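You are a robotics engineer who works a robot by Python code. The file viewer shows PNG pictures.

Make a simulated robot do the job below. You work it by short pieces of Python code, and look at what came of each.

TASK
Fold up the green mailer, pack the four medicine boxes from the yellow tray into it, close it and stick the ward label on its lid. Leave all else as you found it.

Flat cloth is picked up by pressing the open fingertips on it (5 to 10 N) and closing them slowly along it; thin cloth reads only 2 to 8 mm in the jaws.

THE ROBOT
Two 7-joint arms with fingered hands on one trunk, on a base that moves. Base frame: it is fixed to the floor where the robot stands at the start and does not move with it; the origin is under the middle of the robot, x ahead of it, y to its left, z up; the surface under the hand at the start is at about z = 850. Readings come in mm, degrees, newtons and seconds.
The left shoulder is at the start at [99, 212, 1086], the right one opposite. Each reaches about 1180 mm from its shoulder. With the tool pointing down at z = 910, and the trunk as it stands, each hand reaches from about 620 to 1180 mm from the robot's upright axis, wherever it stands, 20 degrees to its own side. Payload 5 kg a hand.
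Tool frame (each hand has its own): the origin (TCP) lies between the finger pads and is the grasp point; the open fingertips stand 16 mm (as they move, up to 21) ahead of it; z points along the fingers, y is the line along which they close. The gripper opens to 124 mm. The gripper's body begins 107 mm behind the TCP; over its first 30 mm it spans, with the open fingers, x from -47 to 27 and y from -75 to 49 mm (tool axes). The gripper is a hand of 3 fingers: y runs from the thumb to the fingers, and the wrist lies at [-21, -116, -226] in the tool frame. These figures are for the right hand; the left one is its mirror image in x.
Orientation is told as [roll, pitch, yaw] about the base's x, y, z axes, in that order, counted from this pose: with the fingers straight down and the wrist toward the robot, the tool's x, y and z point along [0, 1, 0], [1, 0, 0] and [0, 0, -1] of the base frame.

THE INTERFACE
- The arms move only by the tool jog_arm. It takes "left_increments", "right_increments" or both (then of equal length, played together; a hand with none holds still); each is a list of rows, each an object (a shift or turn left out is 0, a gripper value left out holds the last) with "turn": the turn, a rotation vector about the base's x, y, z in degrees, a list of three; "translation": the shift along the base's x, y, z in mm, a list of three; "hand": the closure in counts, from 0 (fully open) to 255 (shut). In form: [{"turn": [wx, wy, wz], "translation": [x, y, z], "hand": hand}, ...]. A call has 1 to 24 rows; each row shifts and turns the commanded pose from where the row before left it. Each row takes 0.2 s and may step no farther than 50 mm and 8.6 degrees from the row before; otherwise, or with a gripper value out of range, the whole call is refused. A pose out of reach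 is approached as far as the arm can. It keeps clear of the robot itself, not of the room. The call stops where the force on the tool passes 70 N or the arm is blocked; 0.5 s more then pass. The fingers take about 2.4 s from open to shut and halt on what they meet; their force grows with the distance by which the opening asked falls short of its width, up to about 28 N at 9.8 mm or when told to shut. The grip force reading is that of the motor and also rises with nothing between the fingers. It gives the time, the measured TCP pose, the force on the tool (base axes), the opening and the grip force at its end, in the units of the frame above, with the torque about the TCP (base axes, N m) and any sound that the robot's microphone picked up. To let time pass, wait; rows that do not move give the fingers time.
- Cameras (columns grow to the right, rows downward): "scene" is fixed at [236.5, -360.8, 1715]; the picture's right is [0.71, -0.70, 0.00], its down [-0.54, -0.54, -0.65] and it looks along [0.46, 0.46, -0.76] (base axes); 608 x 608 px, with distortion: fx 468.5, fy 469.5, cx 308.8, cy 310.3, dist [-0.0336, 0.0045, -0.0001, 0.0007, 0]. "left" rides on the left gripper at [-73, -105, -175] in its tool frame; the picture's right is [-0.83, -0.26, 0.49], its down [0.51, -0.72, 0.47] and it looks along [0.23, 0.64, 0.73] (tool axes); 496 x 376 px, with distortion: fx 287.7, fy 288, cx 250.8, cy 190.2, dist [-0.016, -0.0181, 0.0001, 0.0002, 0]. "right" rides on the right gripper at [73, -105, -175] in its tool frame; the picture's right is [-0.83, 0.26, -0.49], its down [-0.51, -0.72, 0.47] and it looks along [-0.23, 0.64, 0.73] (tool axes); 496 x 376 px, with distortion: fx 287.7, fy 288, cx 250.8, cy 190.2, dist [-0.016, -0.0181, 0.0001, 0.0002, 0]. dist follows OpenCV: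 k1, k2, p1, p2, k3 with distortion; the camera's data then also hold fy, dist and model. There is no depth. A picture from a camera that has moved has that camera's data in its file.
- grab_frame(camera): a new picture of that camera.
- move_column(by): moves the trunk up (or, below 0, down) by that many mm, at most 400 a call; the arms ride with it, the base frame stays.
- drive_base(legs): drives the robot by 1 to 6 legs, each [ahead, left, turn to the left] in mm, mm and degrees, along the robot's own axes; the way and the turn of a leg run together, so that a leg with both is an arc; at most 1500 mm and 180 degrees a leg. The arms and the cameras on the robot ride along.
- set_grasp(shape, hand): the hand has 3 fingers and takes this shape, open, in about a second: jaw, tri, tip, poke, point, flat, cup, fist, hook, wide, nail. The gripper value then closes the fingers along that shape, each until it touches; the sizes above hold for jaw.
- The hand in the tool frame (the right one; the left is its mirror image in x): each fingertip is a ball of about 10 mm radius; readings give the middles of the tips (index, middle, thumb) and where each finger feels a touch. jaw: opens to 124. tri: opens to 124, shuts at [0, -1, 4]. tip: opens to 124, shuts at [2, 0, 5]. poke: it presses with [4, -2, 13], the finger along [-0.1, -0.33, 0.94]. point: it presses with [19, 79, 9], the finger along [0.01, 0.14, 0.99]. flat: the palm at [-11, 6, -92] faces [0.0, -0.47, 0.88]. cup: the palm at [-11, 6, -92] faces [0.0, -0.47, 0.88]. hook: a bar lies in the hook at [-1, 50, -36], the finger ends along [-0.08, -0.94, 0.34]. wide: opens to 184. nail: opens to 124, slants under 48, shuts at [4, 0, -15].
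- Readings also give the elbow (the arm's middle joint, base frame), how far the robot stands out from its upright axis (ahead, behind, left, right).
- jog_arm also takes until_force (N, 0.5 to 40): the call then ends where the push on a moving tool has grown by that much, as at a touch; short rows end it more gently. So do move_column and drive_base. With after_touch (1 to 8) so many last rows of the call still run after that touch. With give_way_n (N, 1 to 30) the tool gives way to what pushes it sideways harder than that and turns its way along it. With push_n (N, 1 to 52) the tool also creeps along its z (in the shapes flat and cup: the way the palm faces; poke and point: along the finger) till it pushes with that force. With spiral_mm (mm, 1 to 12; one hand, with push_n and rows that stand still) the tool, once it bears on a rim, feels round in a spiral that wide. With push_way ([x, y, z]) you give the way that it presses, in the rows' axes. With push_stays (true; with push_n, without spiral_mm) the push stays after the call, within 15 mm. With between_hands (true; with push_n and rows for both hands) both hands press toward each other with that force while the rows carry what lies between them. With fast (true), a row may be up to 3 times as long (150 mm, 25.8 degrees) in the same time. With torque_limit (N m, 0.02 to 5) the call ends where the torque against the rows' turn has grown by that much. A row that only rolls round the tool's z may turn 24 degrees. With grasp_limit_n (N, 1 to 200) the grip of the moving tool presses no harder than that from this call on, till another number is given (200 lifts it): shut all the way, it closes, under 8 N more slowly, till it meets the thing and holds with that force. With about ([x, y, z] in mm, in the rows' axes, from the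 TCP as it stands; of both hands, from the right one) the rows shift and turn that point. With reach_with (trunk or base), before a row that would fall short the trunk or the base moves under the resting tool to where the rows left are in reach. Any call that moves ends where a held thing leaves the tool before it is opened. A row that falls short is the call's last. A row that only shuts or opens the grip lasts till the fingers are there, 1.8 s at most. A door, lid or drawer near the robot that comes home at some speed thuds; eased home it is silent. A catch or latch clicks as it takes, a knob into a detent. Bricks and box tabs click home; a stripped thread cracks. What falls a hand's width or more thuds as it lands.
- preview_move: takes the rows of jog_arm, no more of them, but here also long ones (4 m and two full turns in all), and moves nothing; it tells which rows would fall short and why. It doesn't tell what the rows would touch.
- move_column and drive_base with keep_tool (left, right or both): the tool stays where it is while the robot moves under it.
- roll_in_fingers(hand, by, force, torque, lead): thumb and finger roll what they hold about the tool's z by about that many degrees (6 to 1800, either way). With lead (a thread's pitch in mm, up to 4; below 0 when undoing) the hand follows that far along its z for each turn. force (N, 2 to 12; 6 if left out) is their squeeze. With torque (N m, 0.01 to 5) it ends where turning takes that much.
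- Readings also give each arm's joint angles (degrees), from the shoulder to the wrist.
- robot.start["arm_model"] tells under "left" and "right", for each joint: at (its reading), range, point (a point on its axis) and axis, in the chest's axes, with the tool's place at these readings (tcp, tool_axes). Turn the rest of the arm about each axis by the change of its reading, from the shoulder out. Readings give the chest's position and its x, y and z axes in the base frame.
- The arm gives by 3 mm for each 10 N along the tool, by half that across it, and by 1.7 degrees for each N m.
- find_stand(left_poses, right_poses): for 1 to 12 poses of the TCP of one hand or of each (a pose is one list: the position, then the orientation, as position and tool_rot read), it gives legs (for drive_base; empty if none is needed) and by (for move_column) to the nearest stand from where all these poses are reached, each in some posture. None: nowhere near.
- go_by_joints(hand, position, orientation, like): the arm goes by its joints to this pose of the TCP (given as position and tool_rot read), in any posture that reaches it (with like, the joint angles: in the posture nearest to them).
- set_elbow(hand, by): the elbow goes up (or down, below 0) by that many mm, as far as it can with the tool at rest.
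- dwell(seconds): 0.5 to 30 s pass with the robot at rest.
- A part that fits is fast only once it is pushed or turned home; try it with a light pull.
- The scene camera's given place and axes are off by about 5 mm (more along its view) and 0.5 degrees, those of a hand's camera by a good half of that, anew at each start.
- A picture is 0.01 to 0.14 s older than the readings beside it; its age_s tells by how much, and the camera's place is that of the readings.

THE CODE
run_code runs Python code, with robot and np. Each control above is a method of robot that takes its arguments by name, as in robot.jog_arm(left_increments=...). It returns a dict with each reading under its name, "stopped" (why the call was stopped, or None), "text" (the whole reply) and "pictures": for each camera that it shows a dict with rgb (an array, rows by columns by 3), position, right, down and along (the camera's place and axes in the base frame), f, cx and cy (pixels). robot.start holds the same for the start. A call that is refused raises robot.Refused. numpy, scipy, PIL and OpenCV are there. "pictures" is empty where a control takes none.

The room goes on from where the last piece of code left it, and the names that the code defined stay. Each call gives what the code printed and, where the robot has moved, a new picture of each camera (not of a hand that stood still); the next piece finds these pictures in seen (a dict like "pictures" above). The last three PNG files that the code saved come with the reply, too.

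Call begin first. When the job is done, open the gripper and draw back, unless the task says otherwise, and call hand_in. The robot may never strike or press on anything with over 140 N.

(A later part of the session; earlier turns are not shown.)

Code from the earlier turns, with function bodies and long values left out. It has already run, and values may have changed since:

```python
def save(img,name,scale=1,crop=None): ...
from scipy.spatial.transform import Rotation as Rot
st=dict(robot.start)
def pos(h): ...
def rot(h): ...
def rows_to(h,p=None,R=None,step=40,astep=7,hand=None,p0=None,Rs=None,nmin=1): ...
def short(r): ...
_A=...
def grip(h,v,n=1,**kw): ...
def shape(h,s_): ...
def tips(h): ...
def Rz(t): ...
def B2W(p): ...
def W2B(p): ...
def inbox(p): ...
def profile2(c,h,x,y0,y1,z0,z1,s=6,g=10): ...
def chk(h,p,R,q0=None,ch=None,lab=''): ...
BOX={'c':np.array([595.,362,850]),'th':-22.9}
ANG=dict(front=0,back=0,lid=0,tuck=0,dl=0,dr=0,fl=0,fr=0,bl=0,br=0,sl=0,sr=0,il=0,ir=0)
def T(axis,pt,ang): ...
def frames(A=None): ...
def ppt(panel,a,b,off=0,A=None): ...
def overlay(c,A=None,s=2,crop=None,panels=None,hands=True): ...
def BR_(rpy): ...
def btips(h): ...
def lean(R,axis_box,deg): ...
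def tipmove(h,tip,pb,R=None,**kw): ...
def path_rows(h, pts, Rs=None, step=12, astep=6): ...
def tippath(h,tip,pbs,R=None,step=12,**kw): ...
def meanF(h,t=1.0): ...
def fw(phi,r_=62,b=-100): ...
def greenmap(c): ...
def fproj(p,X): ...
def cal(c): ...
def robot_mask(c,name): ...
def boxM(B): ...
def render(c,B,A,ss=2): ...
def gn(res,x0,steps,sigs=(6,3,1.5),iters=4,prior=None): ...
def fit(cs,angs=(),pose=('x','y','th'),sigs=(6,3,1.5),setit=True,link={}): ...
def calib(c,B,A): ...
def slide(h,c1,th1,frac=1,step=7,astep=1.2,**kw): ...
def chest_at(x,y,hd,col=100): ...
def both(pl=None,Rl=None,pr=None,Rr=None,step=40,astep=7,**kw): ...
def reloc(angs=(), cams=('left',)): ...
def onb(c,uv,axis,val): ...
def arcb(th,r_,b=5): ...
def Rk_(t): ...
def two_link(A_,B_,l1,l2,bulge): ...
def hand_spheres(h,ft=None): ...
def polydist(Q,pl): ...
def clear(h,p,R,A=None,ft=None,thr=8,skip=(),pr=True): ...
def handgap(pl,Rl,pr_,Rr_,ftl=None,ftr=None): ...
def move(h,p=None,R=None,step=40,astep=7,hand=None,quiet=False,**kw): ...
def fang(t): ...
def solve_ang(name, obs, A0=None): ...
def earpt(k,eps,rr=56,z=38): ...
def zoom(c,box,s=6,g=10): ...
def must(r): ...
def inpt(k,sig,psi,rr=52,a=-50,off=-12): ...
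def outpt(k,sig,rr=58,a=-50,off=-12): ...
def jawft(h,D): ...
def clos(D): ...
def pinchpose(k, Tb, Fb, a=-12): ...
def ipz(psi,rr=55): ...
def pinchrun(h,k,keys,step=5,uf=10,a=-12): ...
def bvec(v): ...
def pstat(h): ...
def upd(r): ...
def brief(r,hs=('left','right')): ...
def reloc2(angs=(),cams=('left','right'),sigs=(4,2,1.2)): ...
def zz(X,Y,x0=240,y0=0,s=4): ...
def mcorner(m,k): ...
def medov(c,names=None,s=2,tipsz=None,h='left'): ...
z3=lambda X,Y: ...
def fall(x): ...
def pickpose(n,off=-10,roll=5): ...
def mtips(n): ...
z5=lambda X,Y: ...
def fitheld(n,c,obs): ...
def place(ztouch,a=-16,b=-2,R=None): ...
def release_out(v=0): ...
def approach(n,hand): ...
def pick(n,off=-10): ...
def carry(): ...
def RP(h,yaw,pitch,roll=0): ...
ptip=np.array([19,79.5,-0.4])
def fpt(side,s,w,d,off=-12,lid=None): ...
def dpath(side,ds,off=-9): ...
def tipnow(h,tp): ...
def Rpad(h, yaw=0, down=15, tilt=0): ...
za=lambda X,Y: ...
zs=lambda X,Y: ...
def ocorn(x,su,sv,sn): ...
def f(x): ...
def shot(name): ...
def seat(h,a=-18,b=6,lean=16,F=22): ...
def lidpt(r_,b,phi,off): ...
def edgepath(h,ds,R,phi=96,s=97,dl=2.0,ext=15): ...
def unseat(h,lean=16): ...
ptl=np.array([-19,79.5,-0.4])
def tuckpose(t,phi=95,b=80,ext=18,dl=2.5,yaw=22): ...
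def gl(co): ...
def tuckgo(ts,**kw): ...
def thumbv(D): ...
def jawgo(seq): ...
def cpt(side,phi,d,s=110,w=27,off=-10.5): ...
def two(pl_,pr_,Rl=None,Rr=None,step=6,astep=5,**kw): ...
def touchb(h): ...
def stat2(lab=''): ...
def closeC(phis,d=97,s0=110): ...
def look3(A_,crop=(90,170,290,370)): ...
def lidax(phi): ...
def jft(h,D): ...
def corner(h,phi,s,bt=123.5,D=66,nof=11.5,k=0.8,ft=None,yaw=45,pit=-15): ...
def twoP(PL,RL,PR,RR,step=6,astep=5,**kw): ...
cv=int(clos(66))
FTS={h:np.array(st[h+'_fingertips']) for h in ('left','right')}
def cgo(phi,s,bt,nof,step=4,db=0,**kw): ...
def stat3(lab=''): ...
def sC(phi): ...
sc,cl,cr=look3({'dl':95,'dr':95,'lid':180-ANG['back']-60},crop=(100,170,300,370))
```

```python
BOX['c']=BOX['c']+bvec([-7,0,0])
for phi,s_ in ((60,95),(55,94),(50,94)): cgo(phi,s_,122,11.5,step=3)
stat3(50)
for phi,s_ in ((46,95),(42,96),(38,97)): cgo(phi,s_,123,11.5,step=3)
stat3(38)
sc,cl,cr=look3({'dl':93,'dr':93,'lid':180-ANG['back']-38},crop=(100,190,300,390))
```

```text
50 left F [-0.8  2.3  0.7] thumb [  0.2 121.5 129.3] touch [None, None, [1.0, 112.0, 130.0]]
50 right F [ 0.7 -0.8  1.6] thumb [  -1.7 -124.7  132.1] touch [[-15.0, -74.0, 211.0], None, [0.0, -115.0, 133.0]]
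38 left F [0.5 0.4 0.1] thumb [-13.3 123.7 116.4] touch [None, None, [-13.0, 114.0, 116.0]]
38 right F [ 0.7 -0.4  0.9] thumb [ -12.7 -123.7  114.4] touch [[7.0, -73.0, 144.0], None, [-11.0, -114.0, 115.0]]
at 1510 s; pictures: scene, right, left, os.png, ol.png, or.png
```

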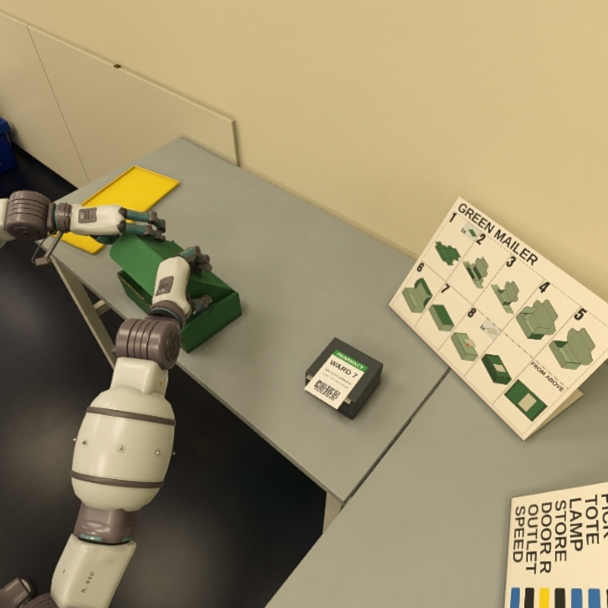

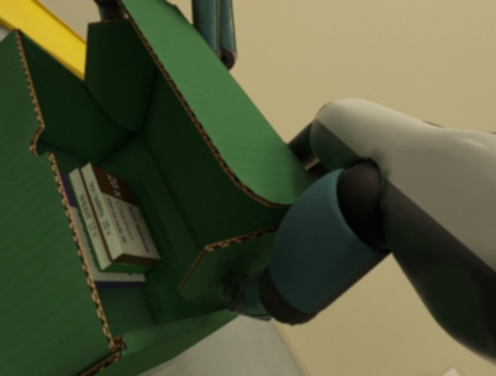

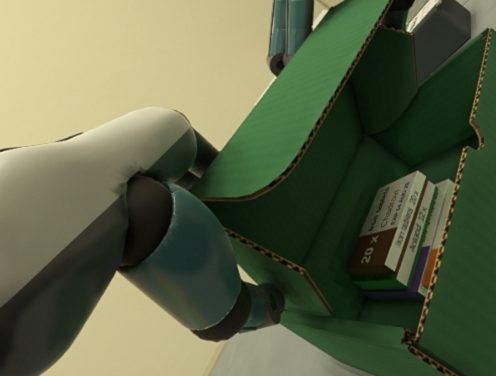

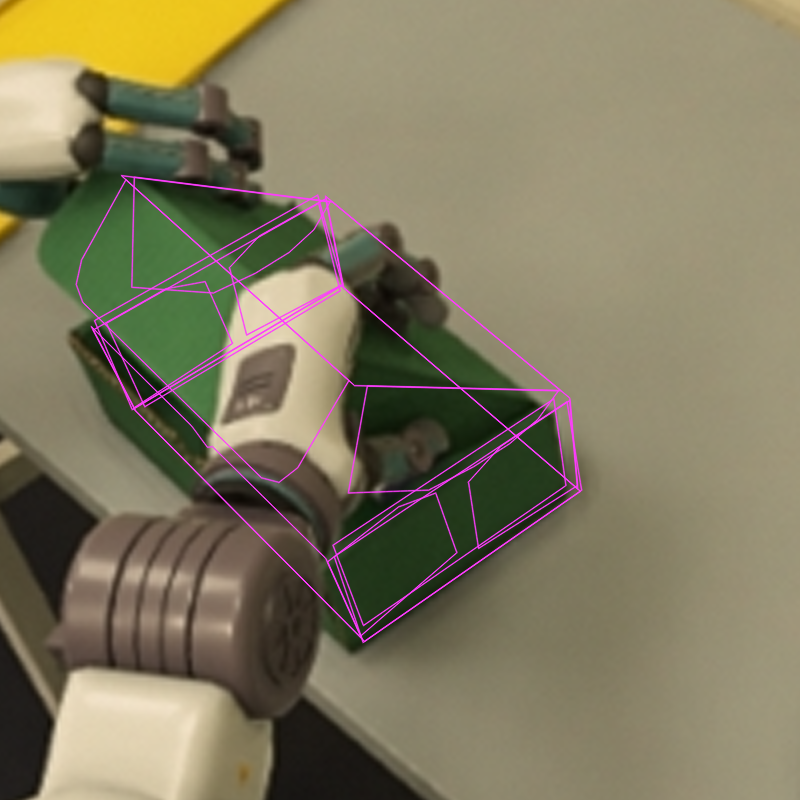

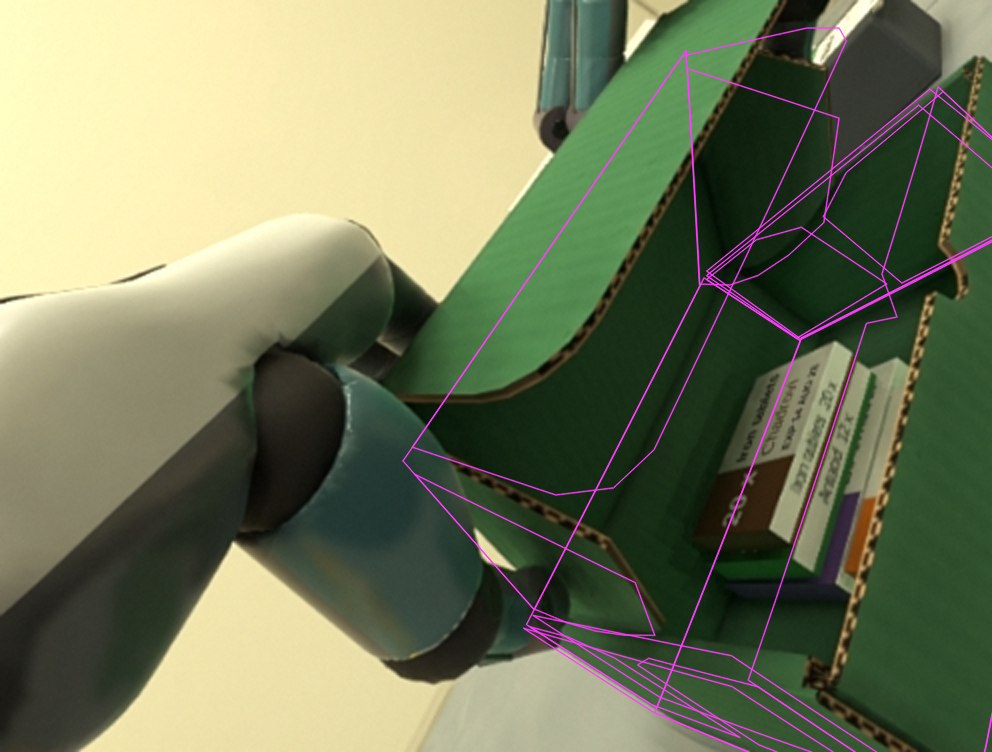

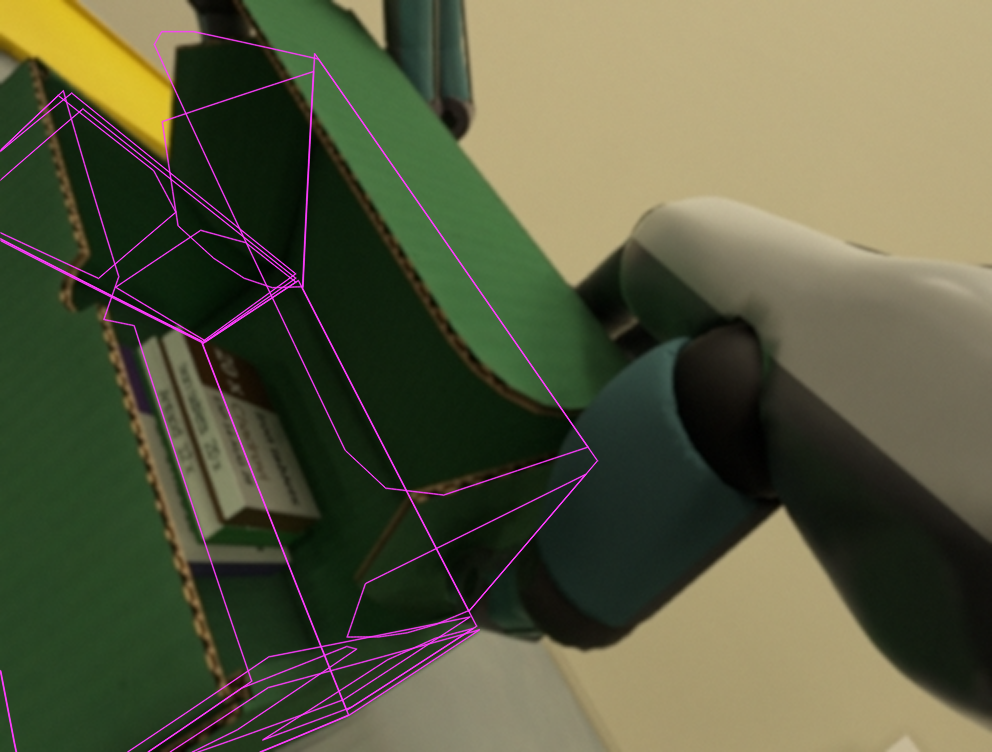

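```python
BOX['c']=BOX['c']+bvec([-14,0,0])
cgo(44,103,125,11.5,step=3)
for phi,s_ in ((40,104),(36,105),(32,107),(29,109)): cgo(phi,s_,130,11.5,step=3)
stat3(29)
sc=shot('scene');save(overlay(sc,{'dl':88,'dr':88,'lid':180-ANG['back']-30},s=4,crop=(100,190,300,390)),'os0.png')
cgo(38,112,140,14,step=4);cgo(50,118,160,25,step=8)
twoP(B2W([-70,230,170]),RP('left',65,-15,15),B2W([-70,-230,170]),RP('right',65,-15,15),step=20)
ANG.update(dl=88,dr=88,lid=180-ANG['back']-42)
sc,cc=reloc2(['lid','tuck'],sigs=(6,3,1.5))
print('phi',180-ANG['back']-ANG['lid'])
save(overlay(cc[0]),'ol.png');save(overlay(cc[1]),'or.png')
```

```text
29 left F [ 0.6 -0.3  1.3] thumb [-24.9 131.6 104.2] touch [[-8.0, 80.0, 134.0], None, None]
29 right F [0.5 0.  0.9] thumb [ -27.7 -132.9  104.1] touch [[-12.0, -82.0, 136.0], None, None]
fit {'x': 513.8, 'y': 388.6, 'th': 0.1, 'lid': 41.2, 'tuck': 74.5} 3134.0
fit {'x': 511.4, 'y': 385.2, 'th': -0.6} 1349.4
OD {'d': array([ 9.3, 13.4,  0. ]), 'th': np.float64(0.6761602625211612)}
phi 52.37813492551413
at 1522 s; pictures: scene, right, left, os0.png, ol.png, or.png
```

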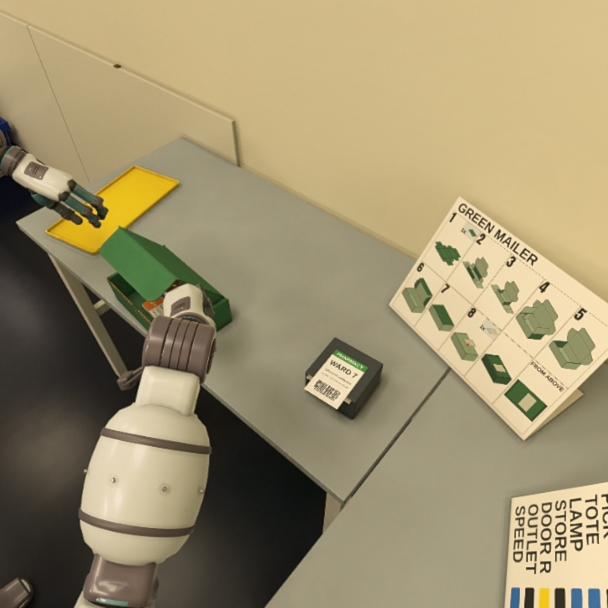

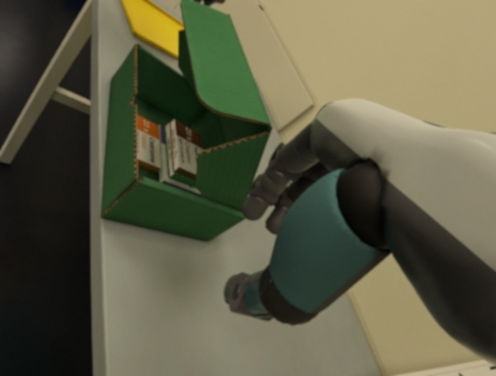

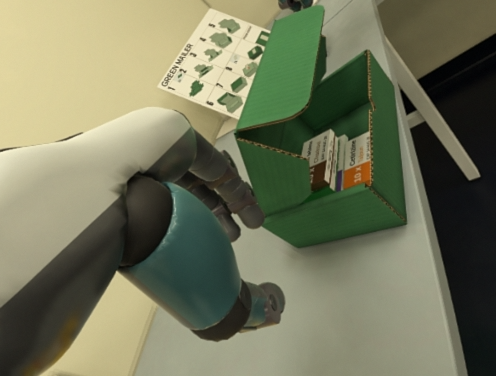

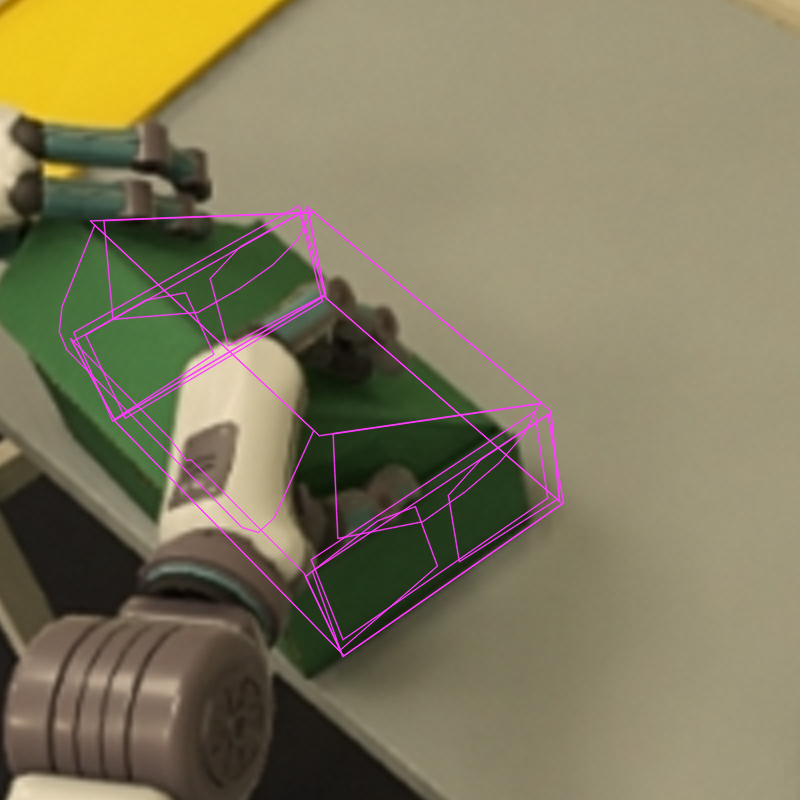

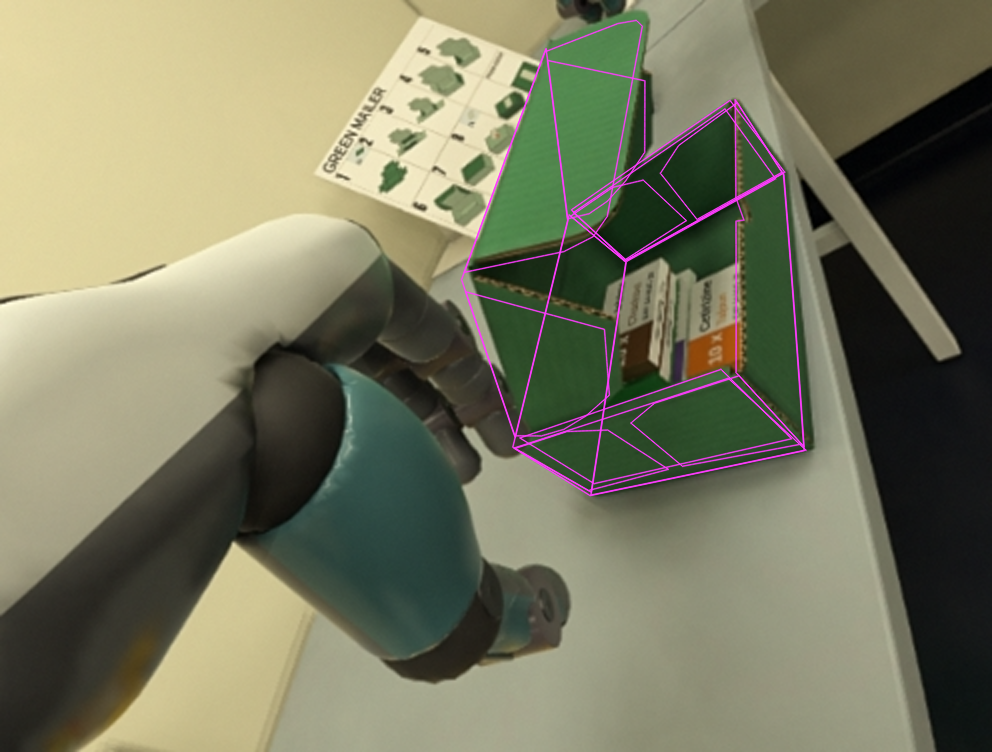

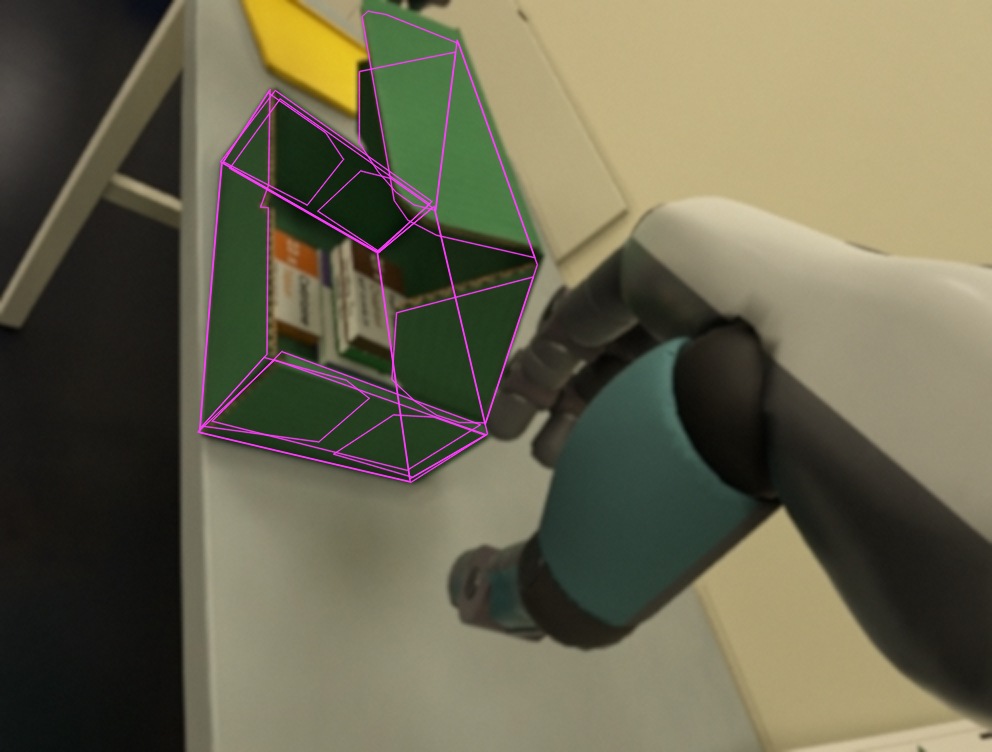

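```python
import inspect
sc,cl,cr=look3(ANG,crop=(60,170,300,400))
print(st.keys())
```

```text
dict_keys(['stopped', 'text', 'clock', 'left_position', 'left_tool_rot', 'left_ft_force', 'left_wrist_torque', 'left_width', 'left_grasp_force', 'left_shape', 'left_fingertips', 'left_joint angles', 'left_elbow', 'right_position', 'right_tool_rot', 'right_ft_force', 'right_wrist_torque', 'right_width', 'right_grasp_force', 'right_shape', 'right_fingertips', 'right_joint angles', 'right_elbow', 'trunk travel left (down, up)', 'robot x, y, heading', 'stands out', 'chest position', 'chest axes', 'pictures', 'arm_model', "right joints allow a turn about the tool's z of", 'the right forearm leant on something, up to 6 N', "left joints allow a turn about the tool's z of", 'left hand out of reach, approached as far as the arm can', 'left_mean force', 'right_mean force', 'left_touch', 'stopped in row 10 (left hand)', 'stopped in row 11 (left hand)', 'stopped in row 6 (left hand)', 'stopped in row 8 (left hand)', 'left_still pressing with', 'right_touch', 'stopped in row 14 (left hand)', 'stopped in row 13 (left hand)', 'stopped in row 3 (left hand)', 'stopped in row 5 (left hand)', 'stopped in row 8 (right hand)', 'stopped in row 6 (right hand)', 'right_still pressing with', 'stopped in row 5 (right hand)', 'stopped in row 2 (left hand)', 'heard', 'stopped in row 4 (left hand)', 'stopped in row 7 (left hand)'])
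at 1522 s; pictures: os.png, ol.png, or.png
```

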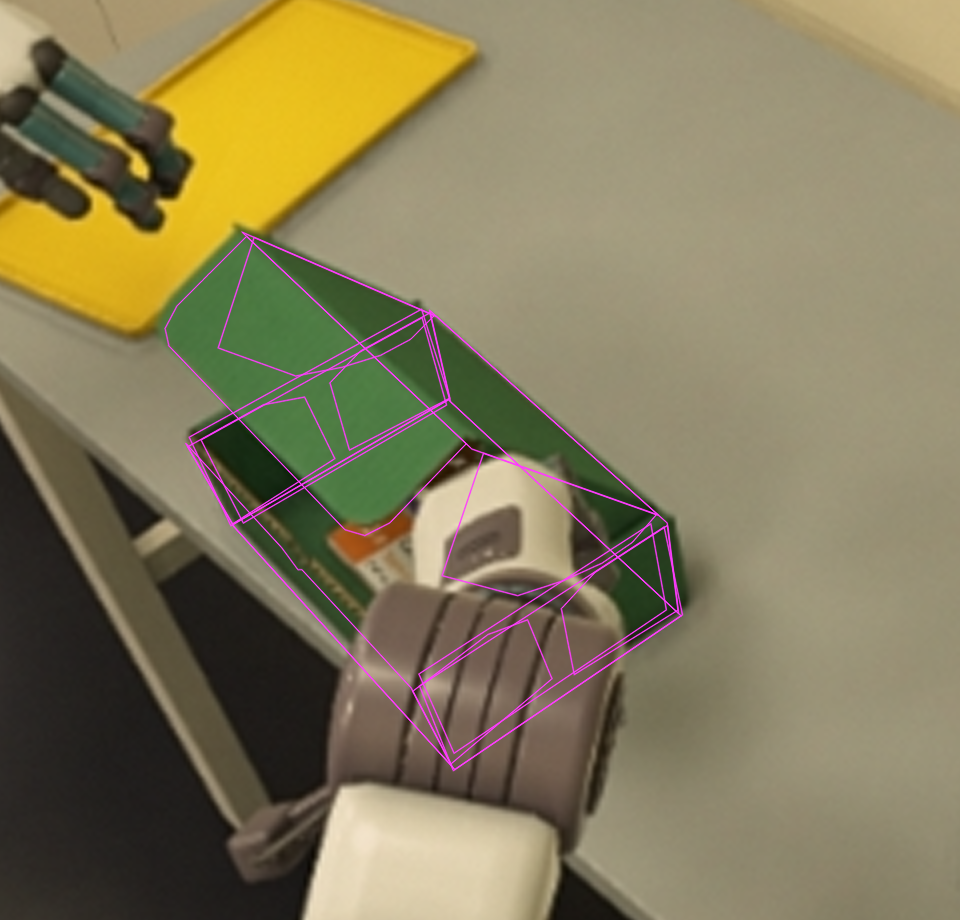

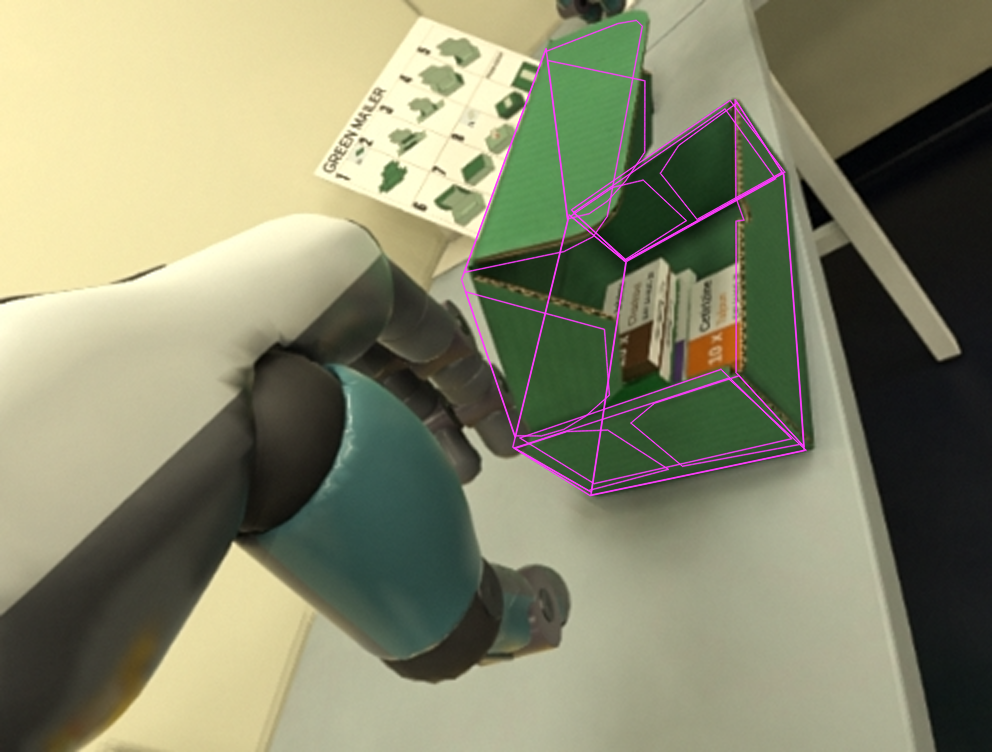

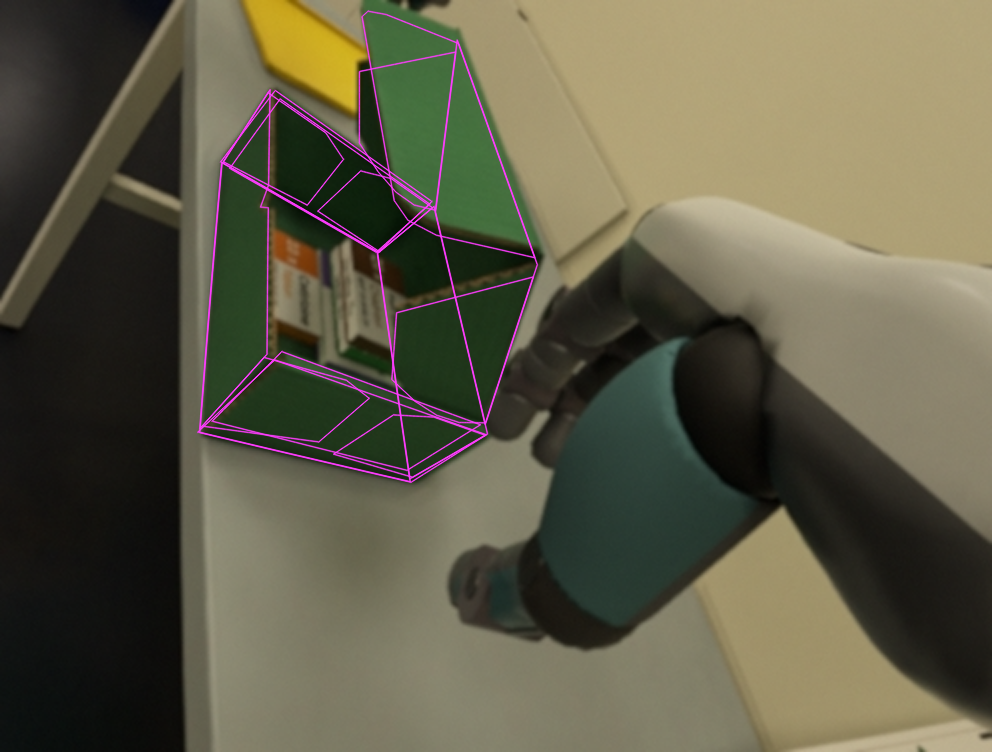

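```python
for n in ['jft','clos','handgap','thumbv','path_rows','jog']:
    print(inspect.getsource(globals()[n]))
print(st['left_joint angles'],st['right_joint angles'],_A['left'][5])
for D in (60,70,80,90,100): print(D,jft('right',D).round(1).tolist())
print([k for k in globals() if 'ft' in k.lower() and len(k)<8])
```

```text
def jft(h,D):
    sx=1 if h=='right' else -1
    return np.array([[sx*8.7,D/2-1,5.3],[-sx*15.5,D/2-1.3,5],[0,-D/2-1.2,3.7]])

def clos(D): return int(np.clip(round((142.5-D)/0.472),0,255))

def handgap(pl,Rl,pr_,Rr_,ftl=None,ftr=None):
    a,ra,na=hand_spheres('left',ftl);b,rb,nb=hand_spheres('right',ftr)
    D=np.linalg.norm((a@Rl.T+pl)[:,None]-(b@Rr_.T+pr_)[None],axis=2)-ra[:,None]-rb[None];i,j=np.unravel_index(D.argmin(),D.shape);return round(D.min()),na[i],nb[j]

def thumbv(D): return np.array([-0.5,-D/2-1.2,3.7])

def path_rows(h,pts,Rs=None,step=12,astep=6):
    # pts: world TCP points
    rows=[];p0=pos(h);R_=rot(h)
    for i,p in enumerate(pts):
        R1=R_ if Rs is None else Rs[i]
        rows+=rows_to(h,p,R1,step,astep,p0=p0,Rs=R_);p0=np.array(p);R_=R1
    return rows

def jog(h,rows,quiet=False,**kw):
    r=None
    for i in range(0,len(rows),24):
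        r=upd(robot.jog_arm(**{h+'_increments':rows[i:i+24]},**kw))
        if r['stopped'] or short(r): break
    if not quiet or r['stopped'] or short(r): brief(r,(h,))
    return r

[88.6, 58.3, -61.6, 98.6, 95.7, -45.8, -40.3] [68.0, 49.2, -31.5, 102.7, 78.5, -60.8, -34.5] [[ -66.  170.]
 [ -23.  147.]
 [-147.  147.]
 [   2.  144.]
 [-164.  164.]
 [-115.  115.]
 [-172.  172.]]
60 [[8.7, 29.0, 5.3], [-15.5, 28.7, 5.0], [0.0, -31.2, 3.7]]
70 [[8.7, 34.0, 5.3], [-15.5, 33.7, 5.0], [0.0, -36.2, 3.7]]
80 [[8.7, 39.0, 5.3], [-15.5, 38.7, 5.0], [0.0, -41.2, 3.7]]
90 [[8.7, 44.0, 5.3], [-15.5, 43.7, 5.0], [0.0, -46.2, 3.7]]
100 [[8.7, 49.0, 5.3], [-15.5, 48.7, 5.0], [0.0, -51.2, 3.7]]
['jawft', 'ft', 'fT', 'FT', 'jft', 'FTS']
at 1522 s; pictures: none, as the robot has not moved
```

```python
from scipy.optimize import brentq
def Aof(phi,t): return {**ANG,'lid':180-ANG['back']-phi,'tuck':t}
def nest(h,phi,t,r=48,D=85,b=0,ot=12,of=12):
    A=Aof(phi,t);th=ppt('tuck',309.5+r,b,-ot,A)
    s=brentq(lambda s:np.linalg.norm(ppt('lid',156+s,b,-of,A)-th)-D,20,165);f=ppt('lid',156+s,b,-of,A)
    y=(f-th)/D;x=np.array([0,1.,0]);z=np.cross(x,y);Rb=np.c_[x,y,z]
    ft=jft(h,D);v=(ft[0]+ft[1])/2-ft[2];ang=np.degrees(np.arctan2(v[2],v[1]))
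    Rb=Rb@Rot.from_euler('x',-ang,degrees=True).as_matrix()
    R=Rz(BOX['th'])@Rb;P=B2W(th)-R@ft[2]
    return P,R,s,th
for phi,t in ((52,75),(52,85),(40,88),(33,90),(31,98),(27,99),(22.5,98)):
    P,R,s,th=nest('right',phi,t);print(phi,t,'s',round(s),'thumb',th.round(1),'tip',ppt('tuck',381,0,0,Aof(phi,t)).round(1))
    chk('right',P,R,st['right_joint angles']);clear('right',P,R,Aof(phi,t),jft('right',85))
print(ppt('front',-157,0,1.5),ppt('front',-157,0,-1.5),ppt('back',156,0,-1.5))
print(FTS.keys() if isinstance(FTS,dict) else FTS)
```

```text
52 75 s 113 thumb [-59.6   0.  191.6] tip [-76.5   0.  171.4]
 right [ 497.8  388.6 1037.3] [ 0.  10.5  0.1] q [  88.   16.  -47.   89.   36. -104.   48.] err 0.1 0.0 elb [ 183.   58. 1074.] wr [ 425.  367. 1280.]
right [-16.   0. 187.] {'lid:middleT': 0, 'lid:indexT': 0, 'tuck:thumbT': 0}
52 85 s 108 thumb [-57.5   0.  183.2] tip [-70.7   0.  160.4]
 right [ 500.1  388.6 1031.4] [0.  7.3 0.1] q [  86.   16.  -46.   91.   32. -102.   47.] err 0.0 0.0 elb [ 176.   58. 1059.] wr [ 414.  367. 1270.]
right [-14.  -0. 181.] {'lid:middleT': 0, 'lid:indexT': 0, 'tuck:thumbT': 0}
40 88 s 107 thumb [-74.8   0.  149.4] tip [-81.6   0.  123.9]
 right [ 482.1  388.5 1007.2] [ 0.  -5.5  0.1] q [ 80.  19. -49. 102.  21. -96.  52.] err 0.1 0.0 elb [ 145.   27. 1018.] wr [ 345.  367. 1221.]
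right [-32.  -0. 157.] {'lid:middleT': 0, 'lid:indexT': 0, 'tuck:thumbT': 0}
33 90 s 105 thumb [-81.2   0.  128.2] tip [-83.9   0.  102. ]
 right [474.4 388.5 991.6] [  0.  -12.9   0.1] q [ 71.  18. -45. 107.   9. -93.  48.] err 0.1 0.0 elb [110.  40. 964.] wr [ 311.  367. 1186.]
right [-39.  -0. 142.] {'lid:middleT': 0, 'lid:indexT': 0, 'tuck:thumbT': 0}
31 98 s 100 thumb [-77.6   0.  117.9] tip [-75.7   0.   91.6]
 right [477.2 388.5 983.5] [  0.  -16.    0.1] q [ 71.  19. -47. 108.   6. -90.  50.] err 0.1 0.0 elb [104.  30. 960.] wr [ 304.  367. 1168.]
right [-37.   0. 134.] {'lid:middleT': 0, 'lid:indexT': 0, 'tuck:thumbT': -1}
27 99 s 99 thumb [-79.2   0.  106.1] tip [-75.1   0.   80. ]
 right [474.3 388.5 974.6] [  0.  -20.1   0.1] q [ 64.  16. -42. 110.  -2. -87.  46.] err 0.0 0.0 elb [ 74.  50. 922.] wr [ 288.  367. 1146.]
right [-39.  -0. 125.] {'lid:middleT': 0, 'lid:indexT': 0, 'tuck:thumbT': 0}
22.5 98 s 100 thumb [-81.7   0.   93.6] tip [-75.9   0.   67.9]
 right [470.3 388.5 965.1] [  0.  -24.5   0.1] q [ 56.  10. -35. 111. -11. -82.  38.] err 0.0 0.0 elb [ 24.  96. 873.] wr [ 271.  367. 1122.]
right [-43.  -0. 115.] {'front:thumbT': 6, 'lid:middleT': 0, 'lid:indexT': 0, 'tuck:thumbT': -1}
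[-82.3   0.   79.4] [-85.3   0.   79.3] [85.3  0.  78.3]
dict_keys(['left', 'right'])
at 1522 s; pictures: none, as the robot has not moved
```

```python
RfL=RP('left',50,-28);RfR=RP('right',50,-28)
twoP(pos('left')+[-50,40,0],rot('left'),pos('right')+[-50,-40,0],rot('right'),step=20)
shape('left','point');shape('right','point')
print(btips('left'),btips('right'))
for h,R,tp,s in (('left',RfL,ptl,1),('right',RfR,ptip,-1)):
    for pb in ([-140,s*170,170],[-115,s*95,45],[-93,s*95,45]):
        P=B2W(pb)-R@tp;clear(h,P,R);chk(h,P,R,st[h+'_joint angles'])
```

```text
[[ -76.7  188.8  184.6]
 [-106.9  288.2  234.2]
 [-107.9  226.1  203.9]] [[ -75.  -194.7  188.6]
 [-105.7 -296.9  230.6]
 [-105.8 -231.4  208.6]]
left [-170.  236.  132.] {}
 left [342.8 624.1 982.3] [  0.  -28.  -49.9] q [ 76.  75. -63. 116. 109. -23. -35.] err 0.0 0.0 elb [-147. 1032. 1179.] wr [ 225.  797. 1127.]
left [-145.  161.    7.] {}
 left [368.  549.1 857.3] [  0.  -28.  -49.9] q [ 69.  63. -66. 109.  90. -16. -27.] err 0.0 0.0 elb [ -91.  989. 1095.] wr [ 250.  722. 1002.]
left [-123.  161.    7.] {'front:indexT': 0}
 left [390.  549.2 857.3] [  0.  -28.  -49.9] q [ 71.  61. -66. 106.  94. -18. -31.] err 0.0 0.0 elb [ -77.  981. 1090.] wr [ 272.  722. 1002.]
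right [-170. -236.  132.] {}
 right [343.8 152.4 982.3] [  0.  -28.   50.1] q [ 40.  60. -16. 120.  82. -42. -19.] err 0.0 0.0 elb [-137. -255. 1030.] wr [ 227.  -21. 1127.]
right [-145. -161.    7.] {}
 right [368.6 227.5 857.3] [  0.  -28.   50.1] q [ 40.  46. -25. 113.  70. -39. -23.] err 0.0 0.0 elb [-119. -181.  940.] wr [ 252.   54. 1002.]
right [-123. -161.    7.] {'front:indexT': -1}
 right [390.6 227.5 857.3] [  0.  -28.   50.1] q [ 43.  45. -27. 110.  71. -39. -24.] err 0.0 0.0 elb [-101. -174.  940.] wr [ 274.   54. 1002.]
at 1527 s; pictures: scene, right, left
```

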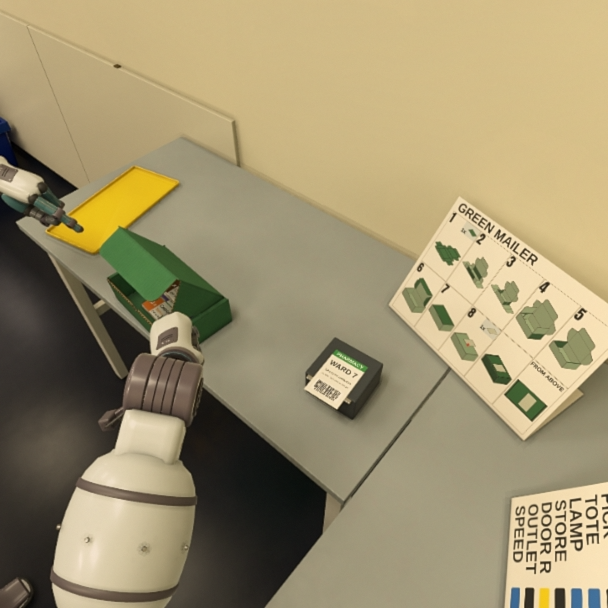

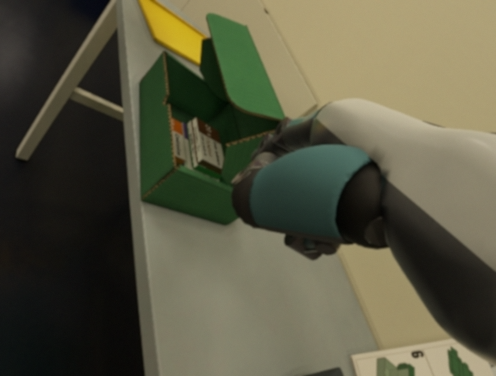

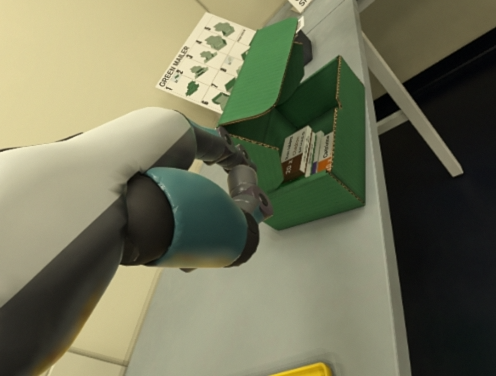

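```python
RcL=RP('left',55,-38);RcR=RP('right',55,-38)
RpL=RP('left',50,-20);RpR=RP('right',50,-20)
for h,Rs_,tp,s in (('left',(RcL,RfL,RpL),ptl,1),('right',(RcR,RfR,RpR),ptip,-1)):
  for R in Rs_:
    for pb in ([-93,s*95,45],):
        P=B2W(pb)-R@tp;clear(h,P,R,thr=25);chk(h,P+[55,0,0],R,st[h+'_joint angles'])
```

```text
left [-113.  157.   -4.] {'front:indexT': 0, 'front:index': 22, 'fl:indexT': 12, 'fl:index': 22, 'sl:indexT': 15, 'sl:index': 25, 'il:indexT': 15}
 left [455.2 545.4 845.7] [  0.  -38.  -54.9] q [ 58.  48. -44.  91. 119. -31. -68.] err 0.0 0.0 elb [-67. 916. 990.] wr [340. 746. 952.]
left [-123.  161.    7.] {'front:indexT': 0, 'front:index': 20, 'fl:indexT': 13, 'fl:index': 20, 'sl:indexT': 16, 'sl:index': 24, 'il:indexT': 16}
 left [445.  549.2 857.3] [  0.  -28.  -49.9] q [ 72.  55. -64.  98. 100. -22. -38.] err 0.0 0.0 elb [ -43.  955. 1072.] wr [ 327.  722. 1002.]
left [-126.  164.   17.] {'front:indexT': 0, 'front:index': 17, 'front:middle': 24, 'fl:indexT': 12, 'fl:index': 18, 'fl:middle': 24, 'sl:indexT': 16, 'sl:index': 20, 'sl:middle': 24, 'il:indexT': 16, 'il:index': 25}
 left [442.1 552.7 867.4] [ -0.  -20.  -49.9] q [ 78.  55. -66.  99.  88. -30. -23.] err 0.0 0.0 elb [ -26.  955. 1091.] wr [ 339.  709. 1040.]
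right [-113. -157.   -4.] {'front:indexT': -1, 'front:index': 21, 'fr:indexT': 12, 'fr:index': 21, 'sr:indexT': 15, 'sr:index': 24, 'ir:indexT': 15}
 right [455.9 231.3 845.7] [ -0.  -38.   55.1] q [ 45.  36. -22.  95.  94. -40. -54.] err 0.0 0.0 elb [ -73. -118.  905.] wr [342.  30. 952.]
right [-123. -161.    7.] {'front:indexT': -1, 'front:index': 19, 'fr:indexT': 13, 'fr:index': 20, 'sr:indexT': 16, 'sr:index': 23, 'ir:indexT': 16}
 right [445.6 227.5 857.3] [  0.  -28.   50.1] q [ 49.  42. -29. 101.  75. -40. -29.] err 0.0 0.0 elb [ -59. -152.  941.] wr [ 329.   54. 1002.]
right [-126. -164.   17.] {'front:middleT': 25, 'front:indexT': -1, 'front:index': 16, 'front:middle': 23, 'fr:middleT': 25, 'fr:indexT': 12, 'fr:index': 17, 'fr:middle': 23, 'sr:middleT': 25, 'sr:indexT': 16, 'sr:index': 20, 'sr:middle': 23, 'ir:indexT': 16, 'ir:index': 24}
 right [442.7 224.  867.4] [  0.  -20.   50.1] q [ 54.  43. -32. 102.  69. -49. -21.] err 0.0 0.0 elb [ -35. -155.  958.] wr [ 340.   68. 1040.]
at 1527 s; pictures: none, as the robot has not moved
```

```python
RpL=RP('left',55,-20);RpR=RP('right',55,-20)
two([-140,170,170],[-140,-170,170],RpL,RpR,step=20)
two([-120,100,50],[-120,-100,50],RpL,RpR,step=20)
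two([-97,100,45],[-97,-100,45],RpL,RpR,step=8)
stat2('near');print(st['left_joint angles'])
two([-70,100,45],[-70,-100,45],RpL,RpR,step=4)
stat2('mid')
two([-38,100,45],[-38,-100,45],RpL,RpR,step=4)
stat2('end')
BOX['c']=B2W([55,0,0])
two([-130,130,60],[-130,-130,60],RpL,RpR,step=15)
RvL=RP('left',65,-15,15);RvR=RP('right',65,-15,15)
two([-110,200,150],[-110,-200,150],RpL,RpR,step=20)
two([-60,190,170],[-60,-190,170],RvL,RvR,step=20)
cs=[shot(n) for n in ('left','right')];fit(cs,('lid','tuck'),sigs=(4,2,1.2))
sc,cl,cr=look3(ANG,crop=(60,170,300,400))
```

```text
near L F [-0.1  0.1 -0.2] tip [-96.8  99.8  44.7] touch None | R F [0.  0.1 0. ] tip [ -98.4 -102.5   42.3] touch None
[76.7, 60.2, -68.1, 104.0, 96.5, -29.3, -32.6]
mid L F [-0.1 -0.2  0.3] tip [-70.1 102.2  42.5] touch None | R F [-0.1  0.1 -0.1] tip [ -70.9 -101.    43.6] touch None
end L F [-0.1 -0.2 -0. ] tip [-38.7 104.6  44.3] touch None | R F [-0.2 -0.3 -0.1] tip [ -40.4 -102.4   43.3] touch None
fit {'x': 567.1, 'y': 389.6, 'th': -0.1, 'lid': 39.8, 'tuck': 70.2} 903.1
at 1544 s; pictures: scene, right, left, os.png, ol.png, or.png
```

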